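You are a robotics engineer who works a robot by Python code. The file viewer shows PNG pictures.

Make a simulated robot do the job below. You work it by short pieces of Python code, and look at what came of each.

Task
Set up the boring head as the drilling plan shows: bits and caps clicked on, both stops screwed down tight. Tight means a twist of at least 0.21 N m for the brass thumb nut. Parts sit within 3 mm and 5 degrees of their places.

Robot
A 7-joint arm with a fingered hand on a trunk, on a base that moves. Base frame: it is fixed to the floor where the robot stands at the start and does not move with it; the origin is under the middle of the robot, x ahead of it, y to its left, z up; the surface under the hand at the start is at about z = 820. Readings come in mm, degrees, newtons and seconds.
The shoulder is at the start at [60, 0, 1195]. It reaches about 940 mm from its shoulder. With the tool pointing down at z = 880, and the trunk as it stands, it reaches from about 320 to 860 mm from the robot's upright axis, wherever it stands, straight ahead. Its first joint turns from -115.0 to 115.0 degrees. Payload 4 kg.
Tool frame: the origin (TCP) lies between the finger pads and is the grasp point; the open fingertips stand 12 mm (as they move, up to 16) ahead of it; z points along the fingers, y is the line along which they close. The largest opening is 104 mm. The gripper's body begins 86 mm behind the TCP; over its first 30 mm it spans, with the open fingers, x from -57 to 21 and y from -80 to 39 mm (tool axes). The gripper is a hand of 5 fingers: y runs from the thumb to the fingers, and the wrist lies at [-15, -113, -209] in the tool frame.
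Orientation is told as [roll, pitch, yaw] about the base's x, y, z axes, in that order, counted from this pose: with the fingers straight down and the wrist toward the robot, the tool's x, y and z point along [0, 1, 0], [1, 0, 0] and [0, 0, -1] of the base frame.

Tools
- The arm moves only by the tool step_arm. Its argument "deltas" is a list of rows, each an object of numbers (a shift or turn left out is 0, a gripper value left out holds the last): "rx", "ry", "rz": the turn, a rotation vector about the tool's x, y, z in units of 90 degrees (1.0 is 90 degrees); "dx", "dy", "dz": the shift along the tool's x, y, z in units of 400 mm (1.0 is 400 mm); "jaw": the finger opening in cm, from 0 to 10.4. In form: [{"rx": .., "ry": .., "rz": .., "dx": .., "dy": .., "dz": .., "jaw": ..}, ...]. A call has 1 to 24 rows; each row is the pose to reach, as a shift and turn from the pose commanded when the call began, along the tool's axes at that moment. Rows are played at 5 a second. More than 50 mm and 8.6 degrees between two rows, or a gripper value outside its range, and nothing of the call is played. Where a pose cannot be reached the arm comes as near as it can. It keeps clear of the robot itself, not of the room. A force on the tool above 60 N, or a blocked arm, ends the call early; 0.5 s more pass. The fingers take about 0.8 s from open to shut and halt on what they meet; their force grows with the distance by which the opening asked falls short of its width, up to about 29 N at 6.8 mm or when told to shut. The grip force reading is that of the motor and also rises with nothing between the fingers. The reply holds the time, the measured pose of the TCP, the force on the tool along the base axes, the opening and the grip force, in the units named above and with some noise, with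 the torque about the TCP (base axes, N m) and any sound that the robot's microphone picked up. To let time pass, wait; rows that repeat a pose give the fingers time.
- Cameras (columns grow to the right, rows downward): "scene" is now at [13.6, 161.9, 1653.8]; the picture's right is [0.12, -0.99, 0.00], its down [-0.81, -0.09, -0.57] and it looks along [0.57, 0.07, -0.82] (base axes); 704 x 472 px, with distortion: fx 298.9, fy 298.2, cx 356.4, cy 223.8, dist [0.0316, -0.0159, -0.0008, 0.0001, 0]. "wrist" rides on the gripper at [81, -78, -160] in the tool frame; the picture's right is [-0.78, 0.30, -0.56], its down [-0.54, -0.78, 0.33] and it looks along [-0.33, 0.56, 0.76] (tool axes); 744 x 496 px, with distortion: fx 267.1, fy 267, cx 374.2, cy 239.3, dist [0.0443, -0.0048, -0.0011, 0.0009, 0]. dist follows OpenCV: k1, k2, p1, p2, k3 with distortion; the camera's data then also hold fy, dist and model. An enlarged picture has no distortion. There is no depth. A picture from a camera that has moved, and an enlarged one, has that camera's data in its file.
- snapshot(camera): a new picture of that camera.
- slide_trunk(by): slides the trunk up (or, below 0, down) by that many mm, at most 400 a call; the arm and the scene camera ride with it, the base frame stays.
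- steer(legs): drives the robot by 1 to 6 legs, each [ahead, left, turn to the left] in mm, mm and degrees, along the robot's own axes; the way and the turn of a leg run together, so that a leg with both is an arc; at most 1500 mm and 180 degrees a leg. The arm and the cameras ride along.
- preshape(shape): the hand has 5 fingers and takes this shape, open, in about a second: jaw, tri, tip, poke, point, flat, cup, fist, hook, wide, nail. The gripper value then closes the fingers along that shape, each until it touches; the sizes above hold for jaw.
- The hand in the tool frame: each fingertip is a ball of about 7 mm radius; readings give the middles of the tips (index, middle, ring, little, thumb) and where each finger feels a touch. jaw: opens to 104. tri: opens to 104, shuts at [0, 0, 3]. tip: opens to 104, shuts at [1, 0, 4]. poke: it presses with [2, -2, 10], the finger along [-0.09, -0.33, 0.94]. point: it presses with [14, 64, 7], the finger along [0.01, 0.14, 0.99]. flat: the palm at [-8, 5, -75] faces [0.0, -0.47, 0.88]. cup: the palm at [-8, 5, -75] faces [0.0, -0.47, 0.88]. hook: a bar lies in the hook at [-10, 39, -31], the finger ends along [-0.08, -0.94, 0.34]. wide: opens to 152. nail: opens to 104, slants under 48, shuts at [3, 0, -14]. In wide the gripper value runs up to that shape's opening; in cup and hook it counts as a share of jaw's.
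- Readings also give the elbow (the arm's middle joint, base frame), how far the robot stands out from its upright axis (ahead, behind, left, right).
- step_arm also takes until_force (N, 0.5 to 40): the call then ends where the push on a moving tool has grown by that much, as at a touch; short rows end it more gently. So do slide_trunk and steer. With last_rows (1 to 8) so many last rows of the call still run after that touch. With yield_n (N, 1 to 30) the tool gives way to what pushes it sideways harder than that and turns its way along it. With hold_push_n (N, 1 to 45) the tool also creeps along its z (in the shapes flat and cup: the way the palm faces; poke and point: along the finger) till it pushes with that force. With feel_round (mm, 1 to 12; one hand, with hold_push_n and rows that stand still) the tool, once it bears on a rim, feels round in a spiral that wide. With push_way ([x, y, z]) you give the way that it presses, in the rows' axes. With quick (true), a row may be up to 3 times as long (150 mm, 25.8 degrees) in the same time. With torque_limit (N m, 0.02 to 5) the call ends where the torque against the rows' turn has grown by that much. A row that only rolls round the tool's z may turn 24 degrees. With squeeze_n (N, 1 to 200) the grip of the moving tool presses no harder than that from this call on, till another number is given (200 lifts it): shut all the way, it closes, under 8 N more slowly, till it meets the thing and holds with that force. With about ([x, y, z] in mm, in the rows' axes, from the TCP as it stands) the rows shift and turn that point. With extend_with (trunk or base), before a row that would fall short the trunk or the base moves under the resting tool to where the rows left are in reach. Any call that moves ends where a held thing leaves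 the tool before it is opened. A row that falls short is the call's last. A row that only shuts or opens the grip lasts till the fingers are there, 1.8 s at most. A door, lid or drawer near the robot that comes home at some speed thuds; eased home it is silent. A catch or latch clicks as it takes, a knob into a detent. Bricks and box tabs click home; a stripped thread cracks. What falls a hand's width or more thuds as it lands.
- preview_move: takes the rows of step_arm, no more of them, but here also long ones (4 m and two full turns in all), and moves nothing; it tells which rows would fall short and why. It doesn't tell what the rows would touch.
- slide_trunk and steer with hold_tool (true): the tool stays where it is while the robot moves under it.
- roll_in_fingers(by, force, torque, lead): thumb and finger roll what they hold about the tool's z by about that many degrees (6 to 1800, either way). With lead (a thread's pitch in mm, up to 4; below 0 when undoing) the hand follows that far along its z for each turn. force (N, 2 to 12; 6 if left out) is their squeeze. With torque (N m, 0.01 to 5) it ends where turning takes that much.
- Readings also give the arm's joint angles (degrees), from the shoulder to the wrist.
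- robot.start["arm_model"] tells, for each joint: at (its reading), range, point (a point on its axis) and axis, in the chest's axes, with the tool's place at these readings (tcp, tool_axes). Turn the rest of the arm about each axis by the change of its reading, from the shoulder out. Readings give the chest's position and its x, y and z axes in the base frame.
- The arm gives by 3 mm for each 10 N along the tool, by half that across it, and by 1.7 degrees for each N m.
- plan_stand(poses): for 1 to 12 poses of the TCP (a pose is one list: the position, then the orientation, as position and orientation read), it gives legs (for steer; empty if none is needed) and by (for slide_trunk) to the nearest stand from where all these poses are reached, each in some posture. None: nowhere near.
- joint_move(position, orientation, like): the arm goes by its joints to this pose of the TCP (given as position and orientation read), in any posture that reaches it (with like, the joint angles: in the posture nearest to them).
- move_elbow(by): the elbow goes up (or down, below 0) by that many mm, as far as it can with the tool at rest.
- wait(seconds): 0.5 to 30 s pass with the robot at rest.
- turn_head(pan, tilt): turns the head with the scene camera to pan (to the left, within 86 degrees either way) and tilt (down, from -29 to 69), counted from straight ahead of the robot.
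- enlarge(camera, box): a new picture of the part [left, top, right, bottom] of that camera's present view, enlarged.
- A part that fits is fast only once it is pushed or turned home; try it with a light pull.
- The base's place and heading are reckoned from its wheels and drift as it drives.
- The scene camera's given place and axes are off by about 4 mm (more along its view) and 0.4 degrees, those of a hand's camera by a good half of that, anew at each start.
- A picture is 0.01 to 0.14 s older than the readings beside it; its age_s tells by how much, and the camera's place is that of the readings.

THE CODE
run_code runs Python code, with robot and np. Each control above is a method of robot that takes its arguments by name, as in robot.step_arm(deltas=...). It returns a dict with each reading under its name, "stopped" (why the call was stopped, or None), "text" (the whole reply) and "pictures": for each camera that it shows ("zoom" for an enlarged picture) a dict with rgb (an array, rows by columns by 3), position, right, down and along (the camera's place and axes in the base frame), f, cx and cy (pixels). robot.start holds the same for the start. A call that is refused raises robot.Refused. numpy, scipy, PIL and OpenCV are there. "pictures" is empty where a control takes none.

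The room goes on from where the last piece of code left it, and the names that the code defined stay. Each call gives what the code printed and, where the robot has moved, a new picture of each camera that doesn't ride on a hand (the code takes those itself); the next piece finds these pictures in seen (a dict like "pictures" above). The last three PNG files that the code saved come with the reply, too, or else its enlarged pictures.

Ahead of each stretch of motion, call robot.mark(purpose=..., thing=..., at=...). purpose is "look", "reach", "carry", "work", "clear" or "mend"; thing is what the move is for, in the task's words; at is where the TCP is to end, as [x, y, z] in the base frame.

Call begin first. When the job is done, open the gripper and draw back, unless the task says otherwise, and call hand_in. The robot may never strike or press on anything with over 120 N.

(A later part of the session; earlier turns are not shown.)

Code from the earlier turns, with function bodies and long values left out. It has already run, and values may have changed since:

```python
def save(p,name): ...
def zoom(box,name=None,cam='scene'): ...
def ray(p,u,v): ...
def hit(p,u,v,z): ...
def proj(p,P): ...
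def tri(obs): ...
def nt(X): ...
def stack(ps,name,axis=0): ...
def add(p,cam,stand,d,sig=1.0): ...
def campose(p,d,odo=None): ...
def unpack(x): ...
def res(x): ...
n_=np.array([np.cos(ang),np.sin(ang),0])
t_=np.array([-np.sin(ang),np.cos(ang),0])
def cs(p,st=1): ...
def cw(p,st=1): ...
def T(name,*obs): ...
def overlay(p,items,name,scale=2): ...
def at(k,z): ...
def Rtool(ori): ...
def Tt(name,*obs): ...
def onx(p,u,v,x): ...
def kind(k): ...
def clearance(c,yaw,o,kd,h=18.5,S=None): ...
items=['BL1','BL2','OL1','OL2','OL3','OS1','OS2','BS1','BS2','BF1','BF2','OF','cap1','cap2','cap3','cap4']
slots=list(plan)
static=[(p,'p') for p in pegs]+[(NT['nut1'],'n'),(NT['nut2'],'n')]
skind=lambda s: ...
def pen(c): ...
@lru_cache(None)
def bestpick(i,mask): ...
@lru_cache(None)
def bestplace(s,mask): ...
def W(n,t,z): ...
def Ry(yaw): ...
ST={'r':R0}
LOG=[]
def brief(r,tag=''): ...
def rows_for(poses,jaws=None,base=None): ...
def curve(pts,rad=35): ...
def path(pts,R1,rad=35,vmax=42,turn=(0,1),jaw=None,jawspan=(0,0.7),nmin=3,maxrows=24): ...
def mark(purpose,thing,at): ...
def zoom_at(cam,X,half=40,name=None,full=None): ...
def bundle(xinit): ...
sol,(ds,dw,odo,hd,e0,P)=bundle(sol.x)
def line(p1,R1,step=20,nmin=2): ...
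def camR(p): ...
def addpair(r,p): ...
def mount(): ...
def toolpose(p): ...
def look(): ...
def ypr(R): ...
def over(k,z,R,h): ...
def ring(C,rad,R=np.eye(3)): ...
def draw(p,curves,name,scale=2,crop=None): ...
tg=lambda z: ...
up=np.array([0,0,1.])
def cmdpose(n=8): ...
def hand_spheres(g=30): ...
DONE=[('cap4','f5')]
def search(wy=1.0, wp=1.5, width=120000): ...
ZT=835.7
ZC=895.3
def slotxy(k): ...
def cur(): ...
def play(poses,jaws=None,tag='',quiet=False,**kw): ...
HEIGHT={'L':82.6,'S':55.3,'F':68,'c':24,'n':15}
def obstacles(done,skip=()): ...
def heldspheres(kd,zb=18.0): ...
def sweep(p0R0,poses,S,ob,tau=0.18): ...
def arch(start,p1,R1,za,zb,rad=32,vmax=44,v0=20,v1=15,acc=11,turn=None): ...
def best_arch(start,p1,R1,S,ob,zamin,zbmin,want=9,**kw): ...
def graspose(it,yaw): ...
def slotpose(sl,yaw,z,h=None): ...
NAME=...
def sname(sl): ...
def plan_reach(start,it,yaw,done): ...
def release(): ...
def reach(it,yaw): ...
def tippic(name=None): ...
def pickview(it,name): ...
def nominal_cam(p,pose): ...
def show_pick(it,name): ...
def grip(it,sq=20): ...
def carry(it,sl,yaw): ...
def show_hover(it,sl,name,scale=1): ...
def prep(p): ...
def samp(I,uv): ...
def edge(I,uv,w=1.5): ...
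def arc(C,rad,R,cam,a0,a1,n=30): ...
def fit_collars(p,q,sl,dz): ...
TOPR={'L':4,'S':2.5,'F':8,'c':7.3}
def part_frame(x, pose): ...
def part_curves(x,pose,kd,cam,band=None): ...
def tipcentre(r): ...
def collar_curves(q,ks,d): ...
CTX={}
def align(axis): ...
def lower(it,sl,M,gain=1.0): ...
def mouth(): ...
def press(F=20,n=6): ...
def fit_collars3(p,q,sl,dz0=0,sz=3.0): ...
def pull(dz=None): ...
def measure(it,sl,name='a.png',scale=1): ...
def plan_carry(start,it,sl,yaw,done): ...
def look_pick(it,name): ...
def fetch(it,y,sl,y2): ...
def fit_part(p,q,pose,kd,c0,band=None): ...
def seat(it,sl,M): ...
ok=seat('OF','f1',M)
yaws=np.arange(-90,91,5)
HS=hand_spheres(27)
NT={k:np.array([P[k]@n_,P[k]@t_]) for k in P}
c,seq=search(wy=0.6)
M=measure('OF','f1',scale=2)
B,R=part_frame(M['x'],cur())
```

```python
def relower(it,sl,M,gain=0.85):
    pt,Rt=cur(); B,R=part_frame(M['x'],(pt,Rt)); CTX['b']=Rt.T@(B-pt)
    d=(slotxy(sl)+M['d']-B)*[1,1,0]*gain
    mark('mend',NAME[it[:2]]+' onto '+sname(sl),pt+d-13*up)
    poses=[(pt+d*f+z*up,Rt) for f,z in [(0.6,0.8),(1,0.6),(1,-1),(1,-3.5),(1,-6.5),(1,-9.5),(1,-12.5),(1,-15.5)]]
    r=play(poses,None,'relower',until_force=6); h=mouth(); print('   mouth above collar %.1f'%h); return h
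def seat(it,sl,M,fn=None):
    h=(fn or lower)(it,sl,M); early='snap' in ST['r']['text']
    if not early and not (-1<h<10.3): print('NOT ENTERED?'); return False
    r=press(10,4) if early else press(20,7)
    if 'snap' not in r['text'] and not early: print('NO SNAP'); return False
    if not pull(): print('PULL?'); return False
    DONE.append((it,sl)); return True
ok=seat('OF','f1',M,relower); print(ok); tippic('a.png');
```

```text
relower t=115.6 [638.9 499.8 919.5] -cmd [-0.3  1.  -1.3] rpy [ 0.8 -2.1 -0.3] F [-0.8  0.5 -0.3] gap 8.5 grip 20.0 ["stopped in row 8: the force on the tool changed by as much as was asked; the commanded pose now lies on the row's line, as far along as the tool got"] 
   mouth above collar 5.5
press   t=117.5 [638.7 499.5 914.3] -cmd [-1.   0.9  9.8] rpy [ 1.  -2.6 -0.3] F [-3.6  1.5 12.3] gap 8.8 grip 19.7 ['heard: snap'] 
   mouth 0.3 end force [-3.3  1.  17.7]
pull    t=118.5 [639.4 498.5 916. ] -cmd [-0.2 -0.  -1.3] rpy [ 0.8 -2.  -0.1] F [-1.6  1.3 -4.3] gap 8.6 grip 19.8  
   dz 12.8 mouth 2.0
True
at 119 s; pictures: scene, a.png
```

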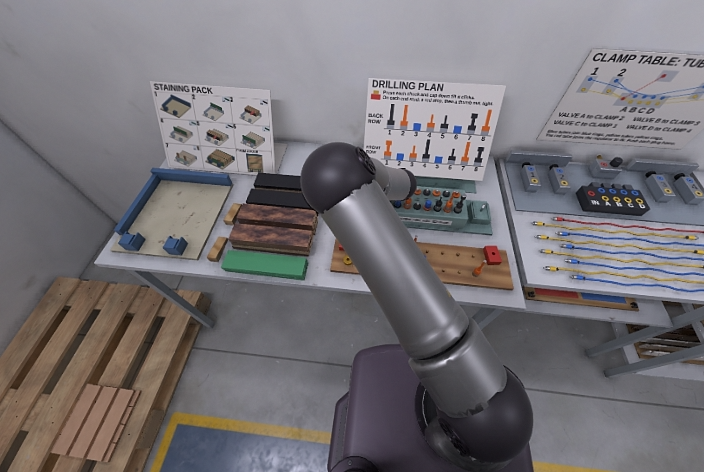

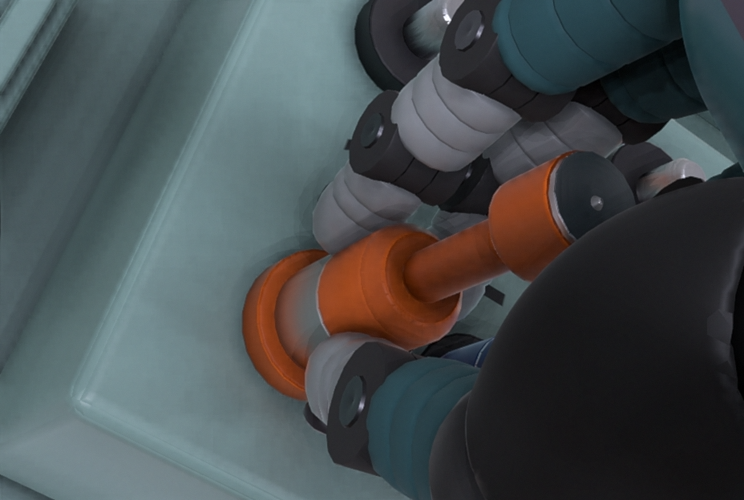

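```python
_lower=lower
def lower(it,sl,M,gain=1.0):
    M=dict(M); M['d']=0.5*M['d']+0.5*(0.35*n_+0.1*t_); return _lower(it,sl,M,gain)
HOLD=np.array([1.2,2.0,0]); M=fetch('cap3',0,'b6',0); HOLD=np.array([0.4,2.0,0])
```

```text
open    t=120.8 [639.7 498.5 916. ] -cmd [-0.  -0.1 -1.3] rpy [ 0.8 -2.2 -0.3] F [-0.4  0.3 -0.7] gap 28.3 grip 0.0  
reach cap3 14 (5.0, 'OL2') (np.float64(980.3), np.float64(919.3000000000001))
reach   t=124.0 [475.1 379.5 852.4] -cmd [ 0.3 -0.1 -1.6] rpy [-0.2  0.1 -0.1] F [-0.7 -0.7 -0.2] gap 27.9 grip 0.0  
grip    t=125.2 [474.9 379.5 852.7] -cmd [ 0.2 -0.1 -1.3] rpy [-0.2  0.1 -0.1] F [-0.  -0.1  0.2] gap 10.9 grip 14.0  
   tips [[9.1, 14.0, 4.3], [-9.3, 12.8, 4.2], [0.2, -12.2, 2.5]] ['touch: [[6.7, 9.7, 4.2], [-5.4, 8.7, 4.4], -, -, [-0.2, -7.2, 3.1]]']
carry cap3 b6 14 (5.8, 'OL2') [899, 992]
carry   t=128.5 [702.4 339.8 931. ] -cmd [-0.6  0.8 -0.6] rpy [-0.1  0.1 -0.1] F [-0.9 -0.4  0.4] gap 10.3 grip 14.3  
   tips [[9.1, 14.0, 4.3], [-8.9, 12.0, 3.0], [1.2, -11.0, 3.0]]
   collars off [0.3 0.8 0.8] (0.3, -84) tips centre [1.21 3.02] part [ 1.2   2.07 -0.6   0.49  0.16] score -40.4 bottom-pin [  0.2   0.5 912.3]
at 128 s; pictures: scene, b.png, a.png
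```

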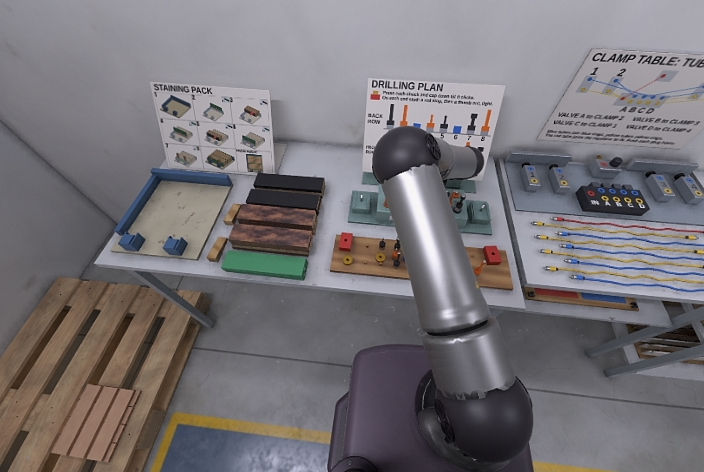

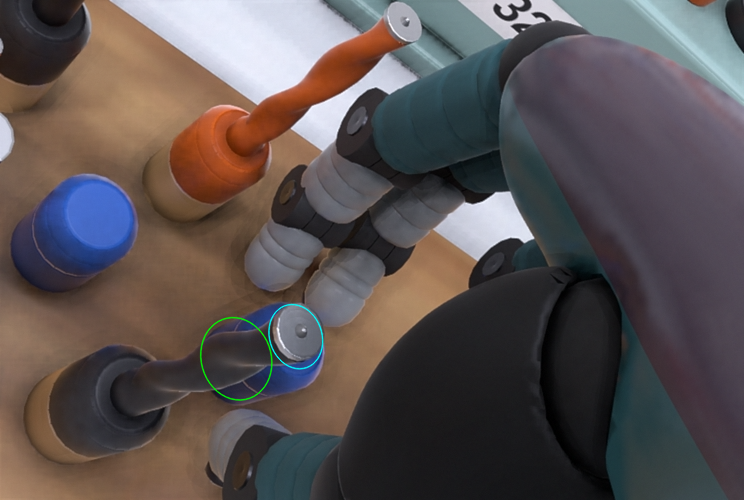

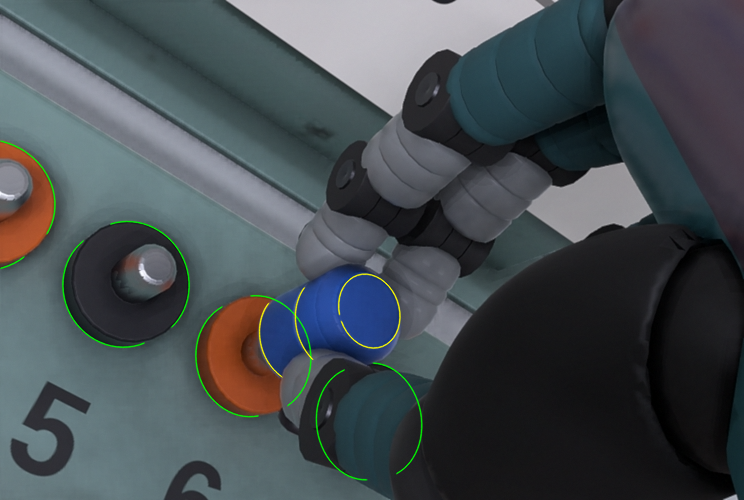

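```python
if seat('cap3','b6',M): M=fetch('BL2',-35,'b1',-15)
print(ST['r']['joint angles'],nt(np.array(ST['r']['elbow'])))
```

```text
lower   t=131.1 [702.6 339.7 916. ] -cmd [ 0.6  1.  -0.3] rpy [-0.5 -0.4 -0.2] F [-0.1  0.7  1.4] gap 10.9 grip 19.8 ["stopped in row 10: the force on the tool changed by as much as was asked; the commanded pose now lies on the row's line, as far along as the tool got"] 
   mouth above collar 2.2
press   t=132.8 [701.9 339.6 913.5] -cmd [-0.6  0.7 10.1] rpy [-0.5 -0.7 -0.2] F [-2.4  0.1 14.5] gap 11.6 grip 19.9 ['heard: snap'] 
   mouth -0.3 end force [-4.7  0.1 18.8]
pull    t=134.1 [703.  338.6 914.8] -cmd [ 0.5 -0.3 -2. ] rpy [-0.6 -0.3  0. ] F [-1.2 -1.5 -5.5] gap 9.9 grip 20.0  
   dz 13.4 mouth 1.0
open    t=136.3 [702.8 339.1 914.6] -cmd [ 0.3  0.1 -2.2] rpy [-0.6 -0.4 -0.1] F [-0.5 -0.8 -0.8] gap 27.7 grip 0.1  
reach BL2 15 (9.0, 'cap2') (np.float64(956.9), np.float64(937.3000000000001))
reach   t=140.4 [446.4 412.2 854.1] -cmd [0.1 0.2 0.1] rpy [ -0.2   0.1 -35. ] F [ 0.3 -0.6 -0.8] gap 27.7 grip 0.0  
grip    t=141.7 [446.4 412.2 853.9] -cmd [ 0.1  0.2 -0.1] rpy [ -0.2   0.1 -35. ] F [ 0.2 -0.   0. ] gap 12.2 grip 20.1  
   tips [[7.0, 11.8, 3.2], [-10.8, 10.9, 2.7], [-0.4, -12.3, 2.2]] ['touch: [[5.3, 9.4, 4.6], [-7.1, 8.3, 3.3], -, -, [0.9, -9.0, 2.2]]']
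carry BL2 b1 15 (7.5, 'cap2') [909, 992]
carry   t=145.2 [704.5 499.3 932.1] -cmd [ 0.1 -1.3  0.5] rpy [ -0.3   0.  -15. ] F [ 0.1 -0.1 -1.4] gap 9.9 grip 20.5  
   tips [[7.0, 11.8, 3.2], [-9.7, 11.3, 4.4], [-1.0, -12.2, 2.6]]
   collars off [-1.   1.1 -0.2] (-0.2, -37) tips centre [-1.05  1.43] part [-0.55  0.66  0.32  2.39  0.82] score -48.1 bottom-pin [  0.8  -0.2 912.7]
[-16.3, 57.0, -1.4, 77.6, 125.5, -20.7, -101.7] [ 346.8  457.2 1387.3]
at 145 s; pictures: scene, b.png, a.png
```

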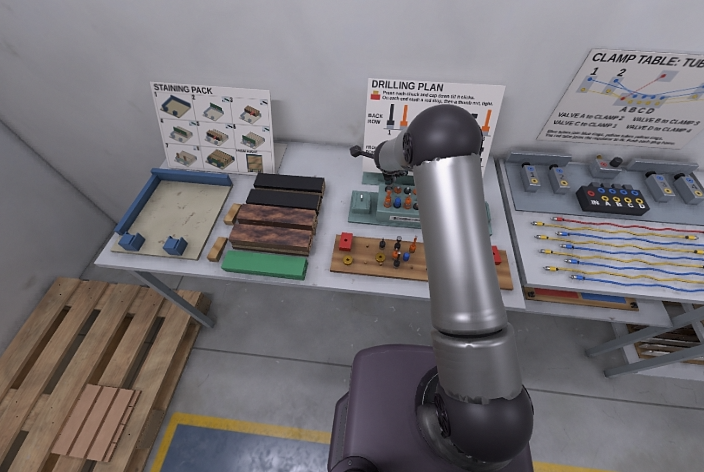

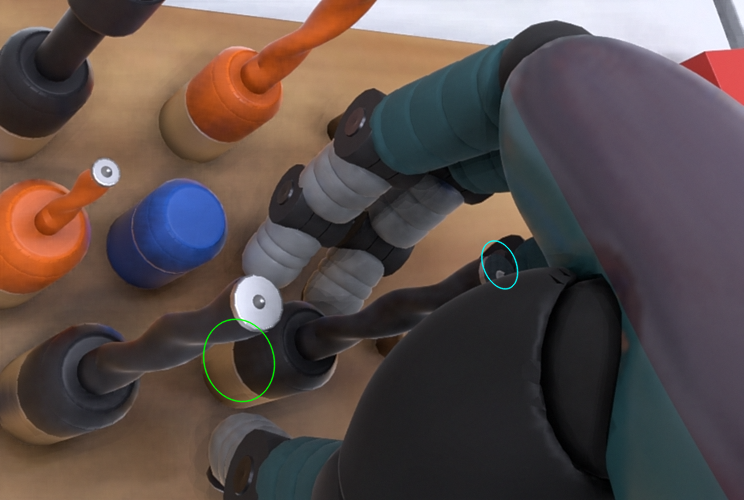

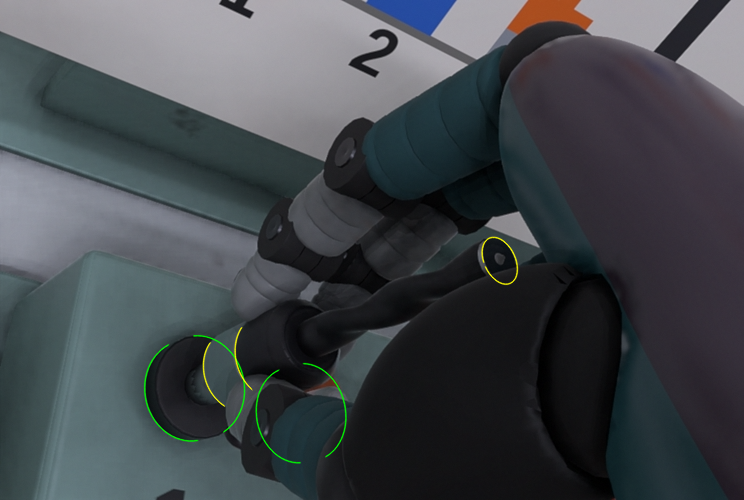

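```python
M['d']=0.5*(M['d']+(-1.0*n_+1.1*t_))*1.3
if seat('BL2','b1',M): M=fetch('OL2',20,'b2',0)
print(ST['r']['joint angles'],nt(np.array(ST['r']['elbow'])))
```

```text
lower   t=147.3 [703.4 501.8 923.4] -cmd [ 0.7  1.3 -1.1] rpy [  0.   -2.1 -15. ] F [-1.8 -0.1 -2.5] gap 9.6 grip 19.6 ["stopped in row 8: the force on the tool changed by as much as was asked; the commanded pose now lies on the row's line, as far along as the tool got"] 
   mouth above collar 9.0
press   t=149.1 [703.8 499.1 915.9] -cmd [ 1.1 -1.5 11.1] rpy [  0.3  -2.6 -15.1] F [-3.3  1.  11.2] gap 9.7 grip 20.6 ['heard: snap'] 
   mouth 1.5 end force [-4.  -0.7 18.1]
pull    t=150.2 [702.1 501.7 917.5] -cmd [-0.7  1.2 -0.4] rpy [  0.1  -2.1 -15.1] F [-0.6  0.8 -1.9] gap 9.5 grip 19.7  
   dz 13.1 mouth 3.1
PULL?
[-20.7, 58.6, -7.5, 79.3, 120.8, -16.2, -92.6] [ 345.5  477.9 1378.2]
at 150 s; pictures: scene
```

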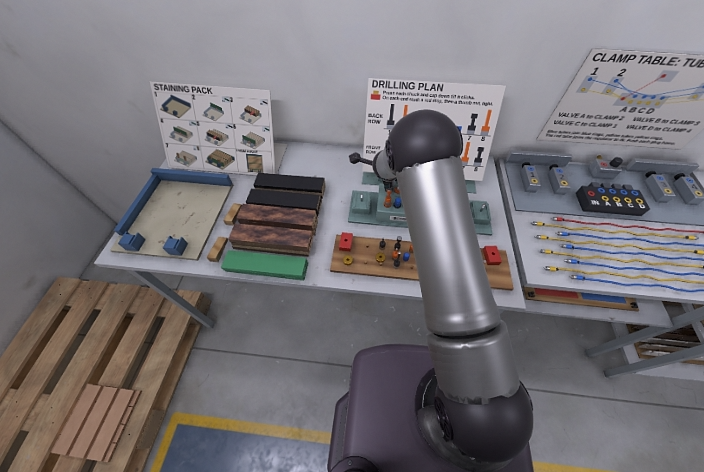

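```python
def pull(dz=None):
    it=CTX['it']; p0,Ra=cur(); r0=ST['r']
    if dz is None:
        # the arm's give is the distance by which the aim lies under the tool
        give=r0['position'][2]-p0[2]; dz=float(np.clip(0.5*(0.5*r0['force'][2]+give)+4.6,8,17)); fs=(0.45,0.85,1,1,1)
    else: fs=(0.7,1,1,1)
    mark('work','check the '+NAME[it[:2]]+' with a light pull',p0+dz*up)
    r=play([(p0+up*dz*f,Ra) for f in fs],None,'pull'); print('   dz %.1f mouth %.1f'%(dz,mouth()))
    return r['mean force'][2]<-2.5 and mouth()<4.6
ok=pull(2.5); print(ok)
if ok:
    DONE.append(('BL2','b1')); M=fetch('OL2',20,'b2',0)
```

```text
pull    t=151.1 [702.2 501.8 917.9] -cmd [-0.6  1.3 -2.5] rpy [  0.1  -2.1 -15.1] F [-0.4  1.3 -8.1] gap 9.4 grip 19.8  
   dz 2.5 mouth 3.5
True
open    t=153.8 [702.4 501.7 917.6] -cmd [-0.3  1.2 -2.8] rpy [  0.1  -2.2 -15. ] F [ 0.   0.2 -0.2] gap 26.2 grip 0.0  
reach OL2 15 (8.8, 'cap2') (np.float64(994.9), np.float64(937.3000000000001))
reach   t=157.3 [506.8 411.  852.8] -cmd [ 0.5  0.9 -1.2] rpy [-0.2  0.1 20. ] F [0.2 0.1 1.5] gap 25.9 grip 0.0  
grip    t=158.9 [506.6 410.8 852.7] -cmd [ 0.3  0.7 -1.3] rpy [-0.2  0.1 20. ] F [ 0.1 -0.1  0. ] gap 9.3 grip 20.0  
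   tips [[9.9, 13.1, 3.9], [-10.5, 12.3, 3.4], [0.8, -12.1, 2.7]] ['touch: [[6.7, 9.1, 4.3], [-5.5, 9.1, 3.6], -, -, [-0.6, -7.5, 2.9]]']
carry OL2 b2 14 (7.8, 'cap2') [899, 1002]
carry   t=162.3 [702.2 466.8 932.7] -cmd [-0.7 -0.5  1.1] rpy [-0.1 -0.1 -0.1] F [ 0.8 -0.1 -0.8] gap 8.5 grip 20.5  
   tips [[9.9, 13.1, 3.9], [-9.5, 12.4, 2.2], [0.8, -12.1, 2.7]]
   collars off [-0.2  0.3 -0.2] (-0.3, -67) tips centre [0.57 2.51] part [-0.23  2.48  0.81  3.08  0.67] score -53.3 bottom-pin [  0.3  -0.5 912.8]
at 162 s; pictures: scene, b.png, a.png
```

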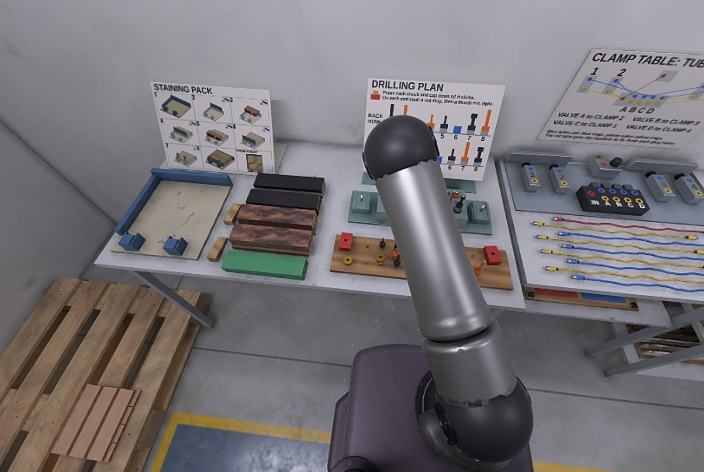

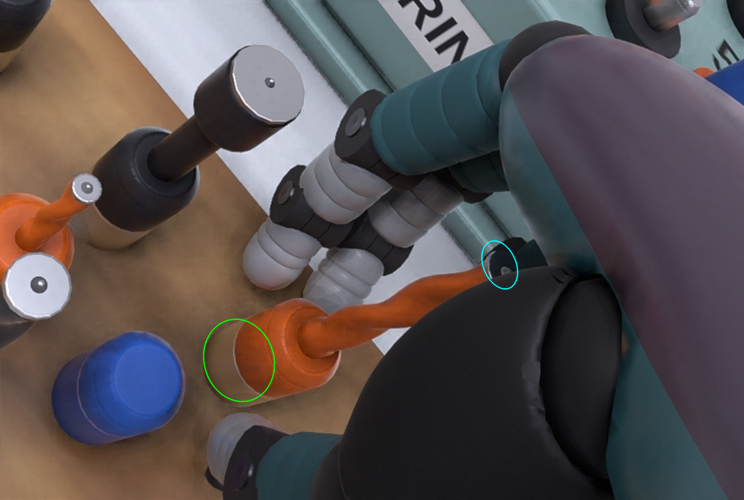

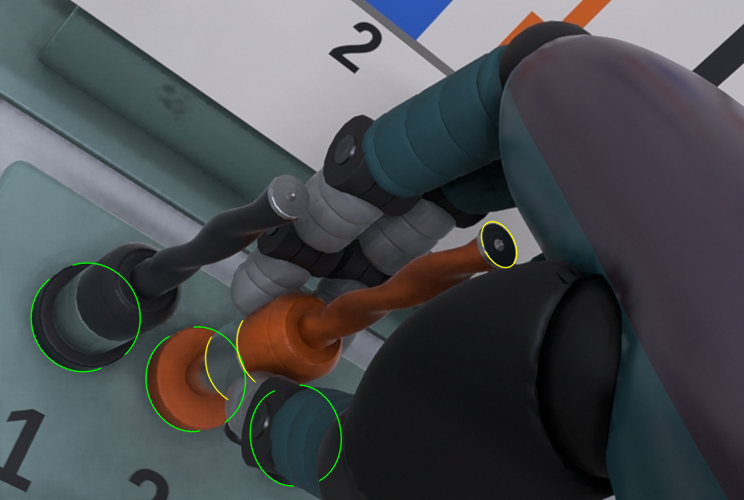

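```python
if seat('OL2','b2',M): M=fetch('BF1',-60,'b7',-10)
print(ST['r']['joint angles'],nt(np.array(ST['r']['elbow'])))
```

```text
lower   t=164.6 [702.  468.3 921. ] -cmd [ 0.4  1.2 -1.2] rpy [ 1.1 -2.8 -0.2] F [-1.9 -0.5 -4. ] gap 8.6 grip 19.9 ["stopped in row 8: the force on the tool changed by as much as was asked; the commanded pose now lies on the row's line, as far along as the tool got"] 
   mouth above collar 6.9
press   t=166.2 [702.7 467.6 912.9] -cmd [1.1 0.  9.8] rpy [ 1.  -3.5 -0.2] F [-4.6  0.4 10.7] gap 9.5 grip 20.2 ['heard: snap'] 
   mouth -1.2 end force [-6.1  0.8 16.9]
pull    t=167.3 [702.  468.3 916.7] -cmd [ 0.3  0.8 -0.1] rpy [ 1.1 -2.8 -0.1] F [-2.6 -0.5 -4.2] gap 9.1 grip 19.9  
   dz 13.7 mouth 2.6
open    t=169.6 [701.9 468.1 916.8] -cmd [ 0.2  0.5 -0. ] rpy [ 0.9 -2.9 -0.2] F [-0.   0.1 -1.1] gap 28.0 grip 0.1  
reach BF1 17 (5.3, 'BS1') (np.float64(994.9), np.float64(922.7))
reach   t=173.6 [507.3 459.9 854.7] -cmd [0.6 0.3 0.7] rpy [  0.2   0.  -60.2] F [ 0.3 -0.3 -0.8] gap 28.0 grip 0.1  
grip    t=174.8 [507.2 459.9 855. ] -cmd [0.5 0.4 1. ] rpy [  0.2   0.  -60.2] F [ 0.2 -0.1  0.2] gap 11.8 grip 20.2  
   tips [[9.1, 11.3, 4.2], [-9.1, 14.5, 3.0], [0.6, -12.7, 2.1]] ['touch: [[4.7, 7.9, 3.8], [-6.4, 9.4, 2.5], -, -, [-0.9, -7.3, 3.2]]']
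carry BF1 b7 14 (6.4, 'OS1') [899, 982]
carry   t=178.2 [705.3 309.  931.9] -cmd [ 1.5 -0.   0.3] rpy [ -0.    0.1 -10. ] F [ 0.8  0.  -1. ] gap 10.1 grip 20.2  
   tips [[7.7, 10.0, 4.4], [-7.1, 12.7, 2.7], [0.0, -12.6, 2.5]]
   collars off [-1.   0.4  0.4] (-0.1, -64) tips centre [-1.61  0.86] part [-1.74  0.48 -0.09  1.44  0.53] score -42.4 bottom-pin [  0.1  -0.2 912.4]
[-10.9, 58.4, -26.4, 81.9, 72.7, 14.8, -53.8] [ 356.6  426.5 1381.3]
at 178 s; pictures: scene, b.png, a.png
```

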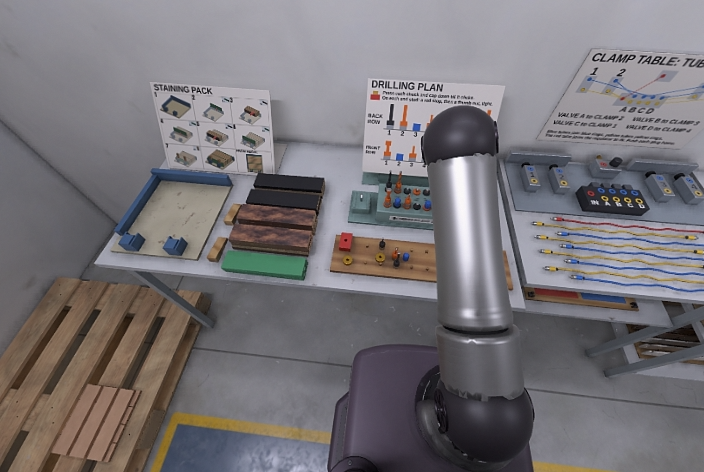

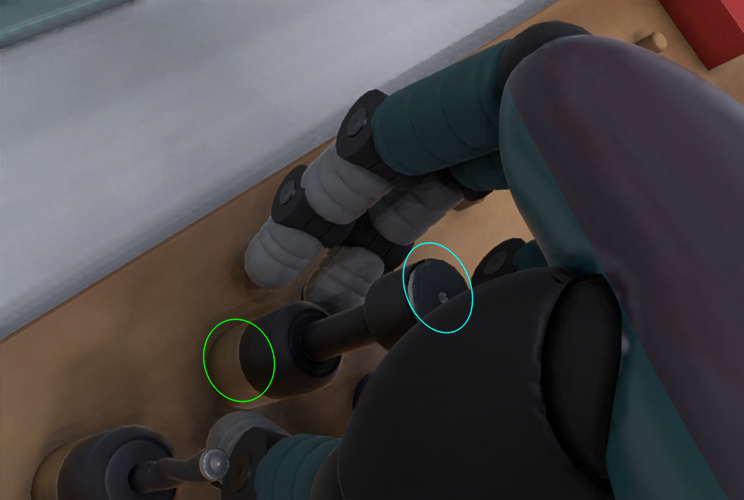

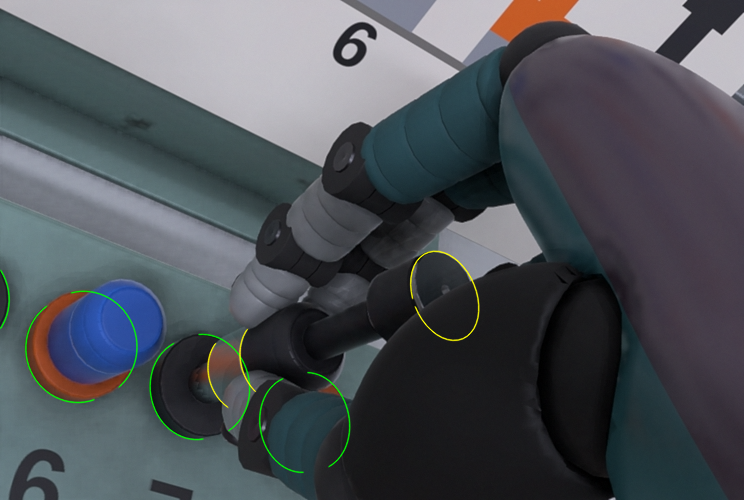

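```python
M['d']=M['d']+(-0.6*n_+0.1*t_)
if seat('BF1','b7',M): M=fetch('OL3',0,'b8',-15)
print(ST['r']['joint angles'],nt(np.array(ST['r']['elbow'])))
```

```text
lower   t=180.2 [704.  310.  923.8] -cmd [ 0.1  0.7 -0.3] rpy [-0.2 -1.  -9.9] F [-0.9  0.4 -3. ] gap 10.0 grip 19.7 ["stopped in row 8: the force on the tool changed by as much as was asked; the commanded pose now lies on the row's line, as far along as the tool got"] 
   mouth above collar 9.7
press   t=182.0 [703.3 308.8 914.6] -cmd [-0.7 -0.6  9.6] rpy [ -0.2  -1.8 -10.1] F [-4.4  2.4 11. ] gap 10.2 grip 20.4 ['heard: snap'] 
   mouth 0.5 end force [-5.4  2.5 19.1]
pull    t=183.1 [703.2 309.8 916.8] -cmd [-0.8  0.3 -2.4] rpy [-0.3 -1.1 -9.9] F [-2.2  1.  -6.3] gap 9.5 grip 20.4  
   dz 14.2 mouth 2.7
open    t=185.5 [703.3 309.7 916.7] -cmd [-0.6  0.3 -2.5] rpy [ -0.2  -1.3 -10. ] F [-0.   0.3 -0.9] gap 27.1 grip 0.0  
reach OL3 16 (12.4, 'f7') (np.float64(990.3), np.float64(937.3000000000001))
reach   t=189.9 [446.7 223.4 854.3] -cmd [0.9 0.3 0.3] rpy [-0.2  0.2  0. ] F [ 0.3 -1.3  0.4] gap 27.1 grip 0.0  
grip    t=191.2 [446.8 223.6 854.5] -cmd [1.  0.5 0.5] rpy [-0.2  0.2  0. ] F [0.3 0.3 0.1] gap 10.9 grip 12.8  
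   tips [[8.9, 12.4, 5.2], [-7.8, 12.6, 3.7], [0.2, -13.5, 2.7]] ['touch: [[6.0, 7.8, 5.2], [-5.3, 8.4, 4.0], -, -, [0.2, -9.4, 3.1]]']
carry OL3 b8 15 (12.9, 'b7') [899, 1002]
carry   t=195.5 [703.4 274.7 931.4] -cmd [-1.  -0.6 -0.2] rpy [  0.2   0.2 -14.9] F [-0.3  0.3 -0.6] gap 10.3 grip 19.7  
   tips [[10.5, 10.4, 4.4], [-10.2, 10.4, 2.5], [-1.8, -12.6, 2.4]]
   collars off [0.7 0.3 0. ] (0.0, -51) tips centre [0.15 1.45] part [ 0.47  1.42 -1.1   3.61  0.71] score -53.7 bottom-pin [ -0.1   0.5 912.6]
[-7.4, 58.5, -25.3, 81.0, 65.8, 13.5, -45.8] [ 361.5  409.2 1382.6]
at 195 s; pictures: scene, b.png, a.png
```

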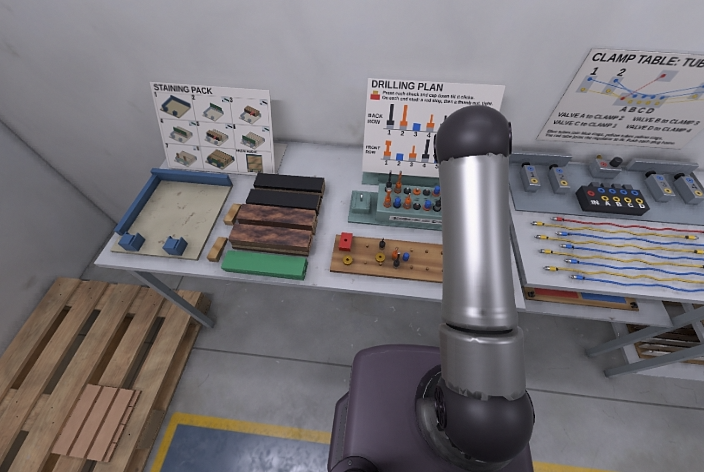

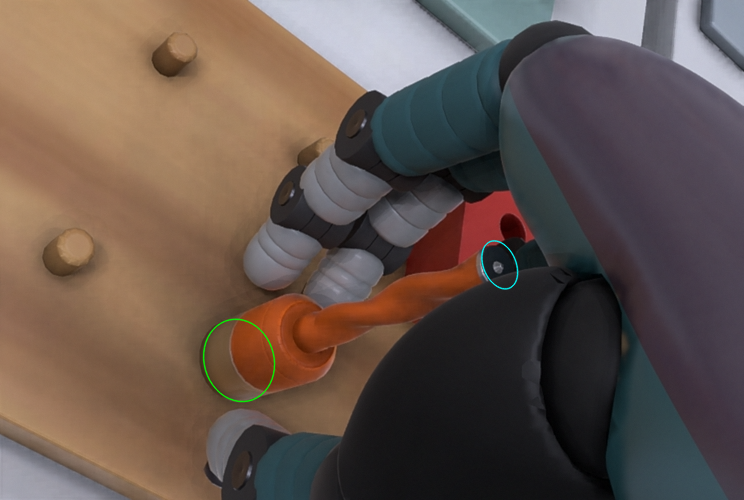

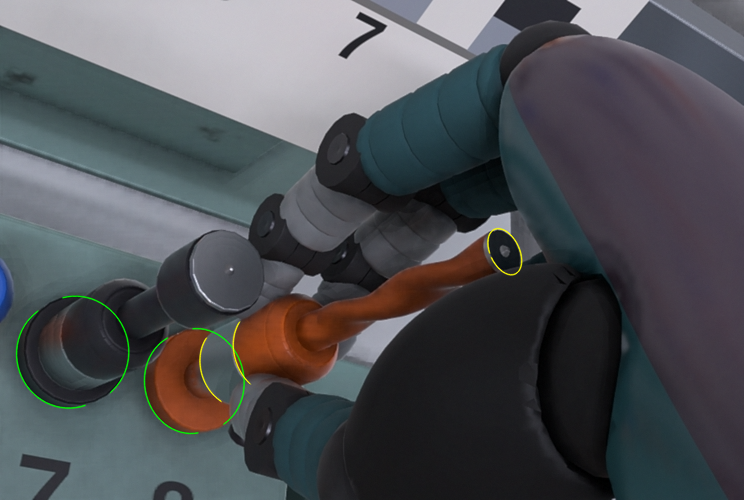

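```python
p=zoom([335,226,420,282]); q=cs(p)
draw(q,[(ring(at(k,ZT+HEIGHT[kind(k)]),TOPR[kind(k)]),(0,255,255)) for k in ('cap2','BL1','OS1','BS1')]+[(ring(P[k],4),(0,255,255)) for k in ('nut1','nut2','stopL')],'c.png',1)
if seat('OL3','b8',M): M=fetch('cap2',10,'b3',0)
print(ST['r']['joint angles'],nt(np.array(ST['r']['elbow'])))
```

```text
lower   t=197.5 [702.9 274.9 922.9] -cmd [-0.6 -0.9 -1.3] rpy [ -1.2  -3.4 -14.8] F [-2.5 -1.7 -3.6] gap 7.6 grip 20.1 ["stopped in row 8: the force on the tool changed by as much as was asked; the commanded pose now lies on the row's line, as far along as the tool got"] 
   mouth above collar 8.7
press   t=199.5 [703.2 275.3 909.9] -cmd [-0.5 -0.8  5. ] rpy [ -1.1  -3.7 -14.9] F [-4.6  0.1 10.3] gap 8.4 grip 19.9 ['heard: snap'] 
   mouth -4.3 end force [-6.   0.   8.4]
pull    t=200.7 [702.3 275.8 911.2] -cmd [-1.4 -0.2 -2.9] rpy [ -1.3  -3.2 -14.9] F [-2.3  0.5 -8.2] gap 8.4 grip 20.4  
   dz 9.2 mouth -3.0
open    t=203.4 [701.7 276.1 910.8] -cmd [-2.   0.1 -3.3] rpy [ -1.3  -3.5 -14.8] F [-0.5 -0.1 -0.5] gap 26.8 grip 0.1  
reach cap2 17 (9.2, 'BL1') (np.float64(1004.9), np.float64(919.3000000000001))
reach   t=207.5 [475.9 428.3 854.6] -cmd [-0.3 -0.9  0.6] rpy [-0.1  0.   9.9] F [0.1 0.  0. ] gap 26.8 grip 0.1  
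grip    t=208.7 [475.8 428.  854.5] -cmd [-0.4 -1.2  0.5] rpy [0.  0.  9.9] F [-0.   0.3  0.5] gap 10.8 grip 14.5  
   tips [[9.0, 12.4, 3.3], [-8.8, 9.6, 4.1], [-0.4, -15.1, 1.3]] ['touch: [[6.6, 7.9, 4.0], [-5.6, 6.4, 3.8], -, -, [0.6, -9.5, 2.3]]']
carry cap2 b3 14 (9.2, 'BL1') [899, 992]
carry   t=212.6 [706.4 433.8 931. ] -cmd [ 0.5 -0.3 -0.6] rpy [0.  0.1 0.1] F [-1.1 -0.6 -1.2] gap 9.3 grip 14.0  
   tips [[7.5, 11.7, 4.9], [-10.0, 6.8, 2.7], [-0.2, -13.8, 3.2]]
   collars off [-0.   0.6 -0.3] (0.1, -69) tips centre [ 1.37 -0.09] part [ 3.22 -0.81 -1.2   1.38  0.1 ] score -39.5 bottom-pin [  0.2   2.  913.5]
[-22.0, 58.4, -26.0, 81.7, 70.3, 13.9, -50.6] [ 341.1  484.4 1381.5]
at 213 s; pictures: scene, c.png, b.png, a.png
```

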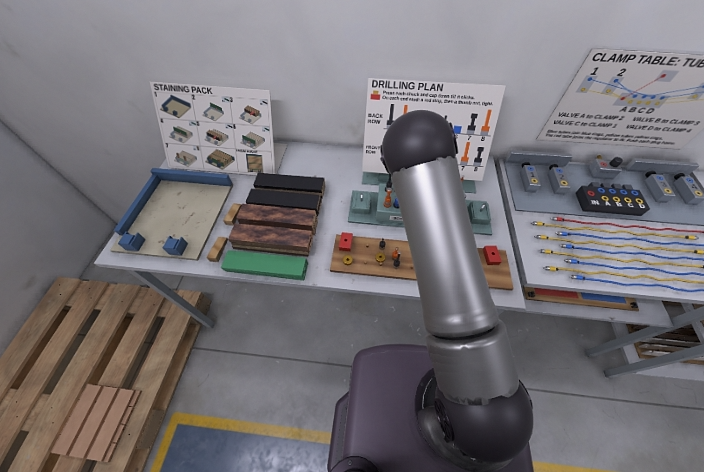

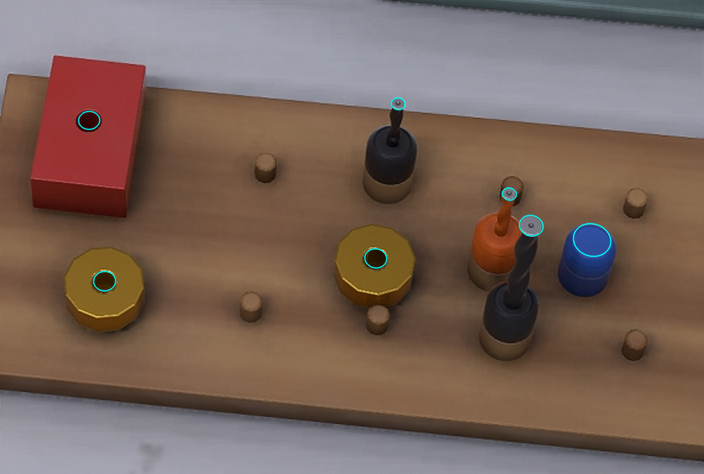

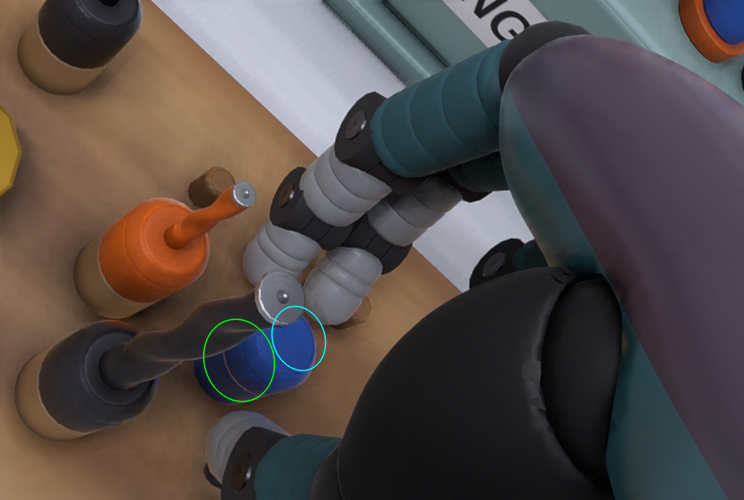

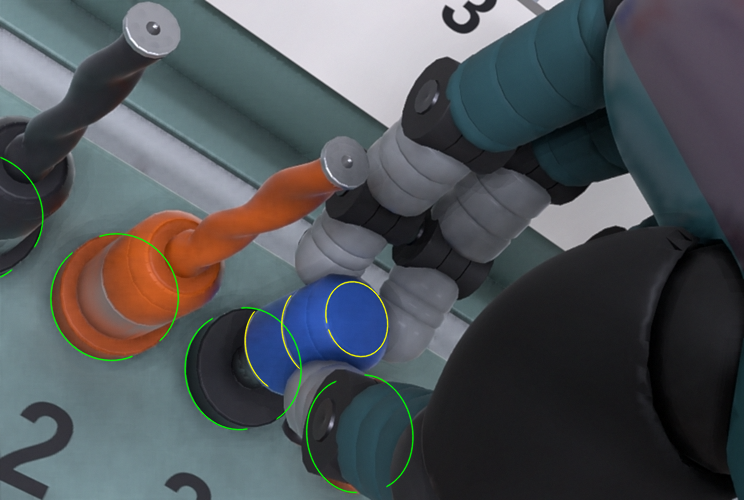

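```python
M['x'][0]-=0.4
if seat('cap2','b3',M): M=fetch('BL1',-70,'f4',0)
print(ST['r']['joint angles'],nt(np.array(ST['r']['elbow'])))
```

```text
lower   t=215.1 [704.8 433.7 919.6] -cmd [-0.3  1.4  1.6] rpy [-1.1 -1.   0.2] F [-2.2  1.   1. ] gap 7.1 grip 20.0 ["stopped in row 10: the force on the tool changed by as much as was asked; the commanded pose now lies on the row's line, as far along as the tool got"] 
   mouth above collar 5.8
press   t=217.1 [709.5 423.8 905.4] -cmd [ 4.  -8.6  4.7] rpy [-1.4 -1.8 -0.5] F [-0.8 -3.8  9.5] gap 4.2 grip 19.6 ['heard: snap'] 
   mouth -8.4 end force [ 4.3 -9.6  8.3]
pull    t=218.2 [709.3 424.1 908.3] -cmd [ 3.8 -8.3 -1.4] rpy [-1.5 -1.6 -0.5] F [  7.7 -10.2  -5.5] gap 1.5 grip 20.1  
   dz 9.0 mouth -5.5
open    t=220.8 [710.6 420.8 908.6] -cmd [  5.1 -11.6  -1.1] rpy [-1.7 -1.6 -0.7] F [ 0.8 -0.3  0.2] gap 27.4 grip 0.0  
reach BL1 18 (8.5, 'OS1') (np.float64(956.9), np.float64(937.3000000000001))
reach   t=224.8 [447.2 460.2 854.2] -cmd [0.2 0.5 0.2] rpy [  0.   -0.2 -70. ] F [ 0.1 -0.1 -0.1] gap 27.4 grip 0.0  
grip    t=226.0 [447.  460.2 854.3] -cmd [-0.   0.5  0.3] rpy [ -0.   -0.2 -69.9] F [ 0.  -0.5  0. ] gap 11.7 grip 13.9  
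   tips [[9.4, 10.6, 4.1], [-8.0, 10.8, 3.6], [-0.3, -13.7, 2.1]] ['touch: [[6.4, 8.1, 4.1], [-5.4, 8.3, 3.7], -, -, [0.7, -10.0, 2.8]]']
carry BL1 f4 15 (5.6, 'OS1') [899, 952]
carry   t=229.6 [642.4 402.3 931.9] -cmd [ 1.2 -0.7  0.3] rpy [-0.1  0.1 -0.3] F [ 0.1  0.7 -0.3] gap 9.1 grip 20.2  
   tips [[9.4, 10.6, 4.1], [-8.6, 11.0, 3.0], [0.1, -14.2, 2.8]]
   collars off [-0.7  1.8  0.4] (0.0, -171) tips centre [0.16 0.2 ] part [ 0.63 -0.36  1.92  1.39  0.42] score -53.1 bottom-pin [  0.7  -1.8 912.5]
[0.3, 48.5, 3.2, 96.8, 53.1, -3.8, -52.9] [ 328.4  370.2 1432.8]
at 230 s; pictures: scene, b.png, a.png
```

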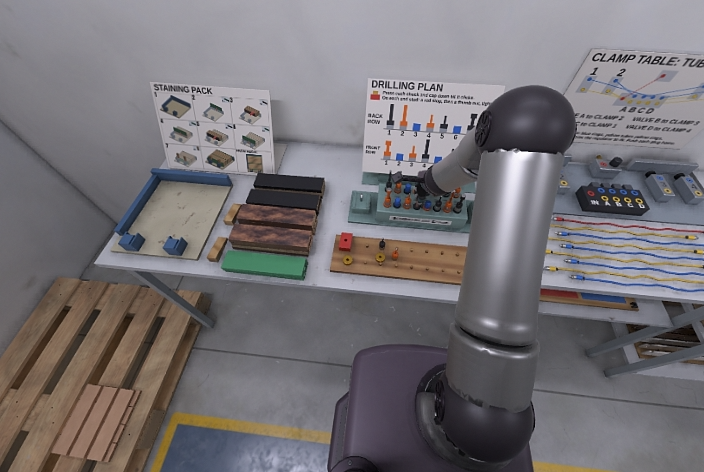

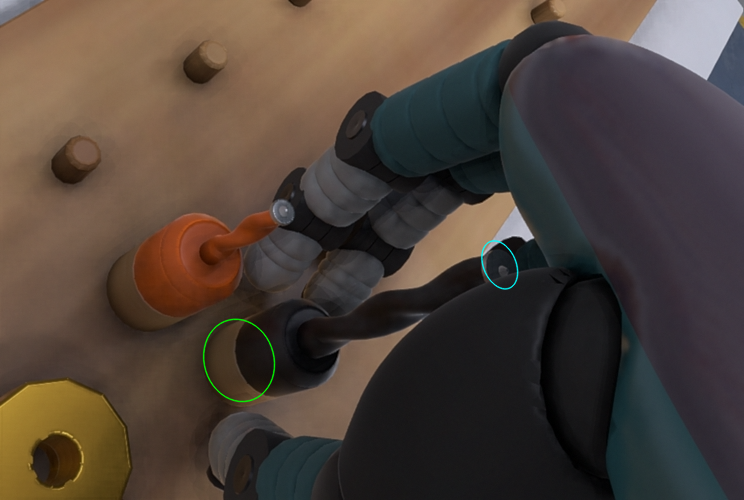

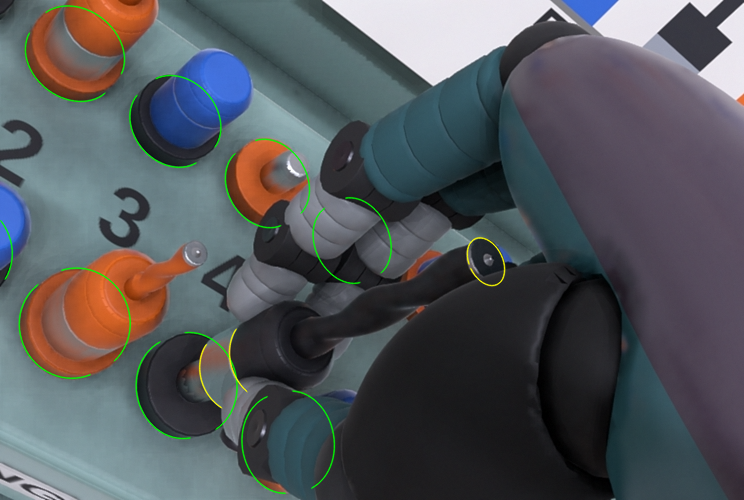

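```python
for l in LOG[-9:]:
    r=l[1]; print(l[0],r['robot x, y, heading'],r['joint angles'],r['chest position'],r['chest axes'][0],[r['fingertips'][i] for i in (0,1,4)])
print(LOG[-6][1]['text']); print(LOG[-4][1]['text'])
def headview(name,box=(345,160,475,232)):
    p=zoom(list(box)); q=cs(p); cv=[]; fill={b for a,b in DONE}
    for s in slots:
        kd=skind(s); cv+=[(ring(at(s,ZC+HEIGHT[kd]+0.3),TOPR[kd]),(0,255,255))] if s in fill else [(ring(at(s,907.9),3.3),(0,255,255))]
    cv+=[(ring(P[k],3),(0,255,255)) for k in ('studL','studR')]
    draw(q,cv,name,2)
headview('a.png',(345,162,440,226))
```

```text
grip [156.9, 336.6, -24.5] [30.7, 61.7, 36.5, 124.0, 22.2, -37.5, -53.5] [158.9, 336.7, 1195.6] [0.9108, -0.4129, -0.0015] [[9.0, 12.4, 3.3], [-8.8, 9.6, 4.1], [-0.4, -15.1, 1.3]]
carry [156.9, 336.6, -24.5] [-22.0, 58.4, -26.0, 81.7, 70.3, 13.9, -50.6] [160.8, 336.3, 1196.9] [0.9108, -0.4129, -0.002] [[7.5, 11.7, 4.9], [-10.0, 6.8, 2.7], [-0.2, -13.8, 3.2]]
lower [156.8, 336.7, -24.5] [-19.0, 58.6, -20.5, 82.2, 72.4, 8.7, -56.2] [160.5, 336.6, 1196.8] [0.9108, -0.4128, -0.0017] [[9.8, 11.3, 4.2], [-9.0, 6.4, 3.3], [-1.8, -14.1, 1.5]]
press [157.0, 336.5, -24.5] [-14.7, 59.5, -14.6, 81.6, 73.6, 4.2, -60.9] [159.3, 334.9, 1197.3] [0.9106, -0.4132, -0.002] [[8.8, 6.8, 3.1], [-9.2, 1.5, 0.8], [-1.3, -3.6, 0.1]]
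pull [156.9, 336.6, -24.5] [-16.1, 59.2, -16.7, 82.0, 73.2, 5.5, -59.3] [161.0, 335.2, 1197.5] [0.9107, -0.413, -0.0035] [[8.2, 6.9, 4.2], [-11.3, 2.8, 1.7], [-1.3, -0.9, -0.2]]
open [156.8, 336.6, -24.5] [-16.6, 59.9, -18.3, 81.1, 72.6, 6.7, -57.7] [161.3, 336.4, 1198.2] [0.9108, -0.4128, -0.0021] [[8.7, 19.3, 3.6], [-8.4, 20.1, 3.5], [0.5, -21.8, 2.7]]
reach [156.9, 336.6, -24.5] [-82.6, 90.1, -65.5, 110.1, 64.2, 42.8, 61.2] [158.7, 339.5, 1200.2] [0.9108, -0.4129, -0.0009] [[8.7, 19.3, 3.6], [-8.4, 20.1, 3.5], [0.5, -21.8, 2.7]]
grip [156.9, 336.6, -24.5] [-82.7, 90.1, -65.5, 110.2, 64.2, 42.8, 61.2] [158.7, 339.4, 1200.2] [0.9108, -0.4129, -0.0009] [[9.4, 10.6, 4.1], [-8.0, 10.8, 3.6], [-0.3, -13.7, 2.1]]
carry [156.8, 336.6, -24.5] [0.3, 48.5, 3.2, 96.8, 53.1, -3.8, -52.9] [159.5, 335.9, 1197.8] [0.9108, -0.4129, -0.0019] [[9.4, 10.6, 4.1], [-8.6, 11.0, 3.0], [0.1, -14.2, 2.8]]
time: 217.1
position: [820.8, 96.6, 905.4]
orientation: [-1.4, -1.8, -24.6]
force: [0.0, -10.5, 8.3]
mean force: [-2.24, -3.11, 9.51]
torque: [0.05, -0.1, -0.04]
finger_gap: 4.2
grip_force: 19.6
shape: tri
fingertips: [[8.8, 6.8, 3.1], [-9.2, 1.5, 0.8], [-24.8, -4.5, -64.9], [-37.2, -5.9, -70.0], [-1.3, -3.6, 0.1]]
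touch: [[11.0, 3.6, 4.1], -, -, -, -]
joint angles: [-14.7, 59.5, -14.6, 81.6, 73.6, 4.2, -60.9]
elbow: [509.5, 261.4, 1375.8]
joints allow a turn about the tool's z of: [10.0, -110.0]
trunk travel left (down, up): [-778.0, 212.0]
robot x, y, heading: [157.0, 336.5, -24.5]
stands out: [749.0, 276.0, 276.0, 276.0]
chest position: [159.3, 334.9, 1197.3]
chest axes: [[0.9106, -0.4132, -0.002], [0.4132, 0.9106, 0.0002], [0.0017, -0.001, 1.0]]
head pan, tilt: [6.6, 55.0]
heard: snap
time: 220.8
position: [820.6, 93.4, 908.6]
orientation: [-1.7, -1.6, -24.8]
force: [-0.8, 0.0, 0.2]
mean force: [0.61, -0.6, 0.15]
torque: [-0.02, -0.01, -0.03]
finger_gap: 27.4
grip_force: 0.0
shape: tri
fingertips: [[8.7, 19.3, 3.6], [-8.4, 20.1, 3.5], [-25.2, -6.9, -55.7], [-37.4, -9.0, -61.3], [0.5, -21.8, 2.7]]
joint angles: [-16.6, 59.9, -18.3, 81.1, 72.6, 6.7, -57.7]
elbow: [510.3, 271.5, 1373.1]
joints allow a turn about the tool's z of: [10.0, -110.0]
trunk travel left (down, up): [-778.0, 212.0]
robot x, y, heading: [156.8, 336.6, -24.5]
stands out: [763.0, 276.0, 276.0, 276.0]
chest position: [161.3, 336.4, 1198.2]
chest axes: [[0.9108, -0.4128, -0.0021], [0.4128, 0.9108, -0.001], [0.0023, 0.0, 1.0]]
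head pan, tilt: [6.6, 55.0]
at 230 s; pictures: a.png
```

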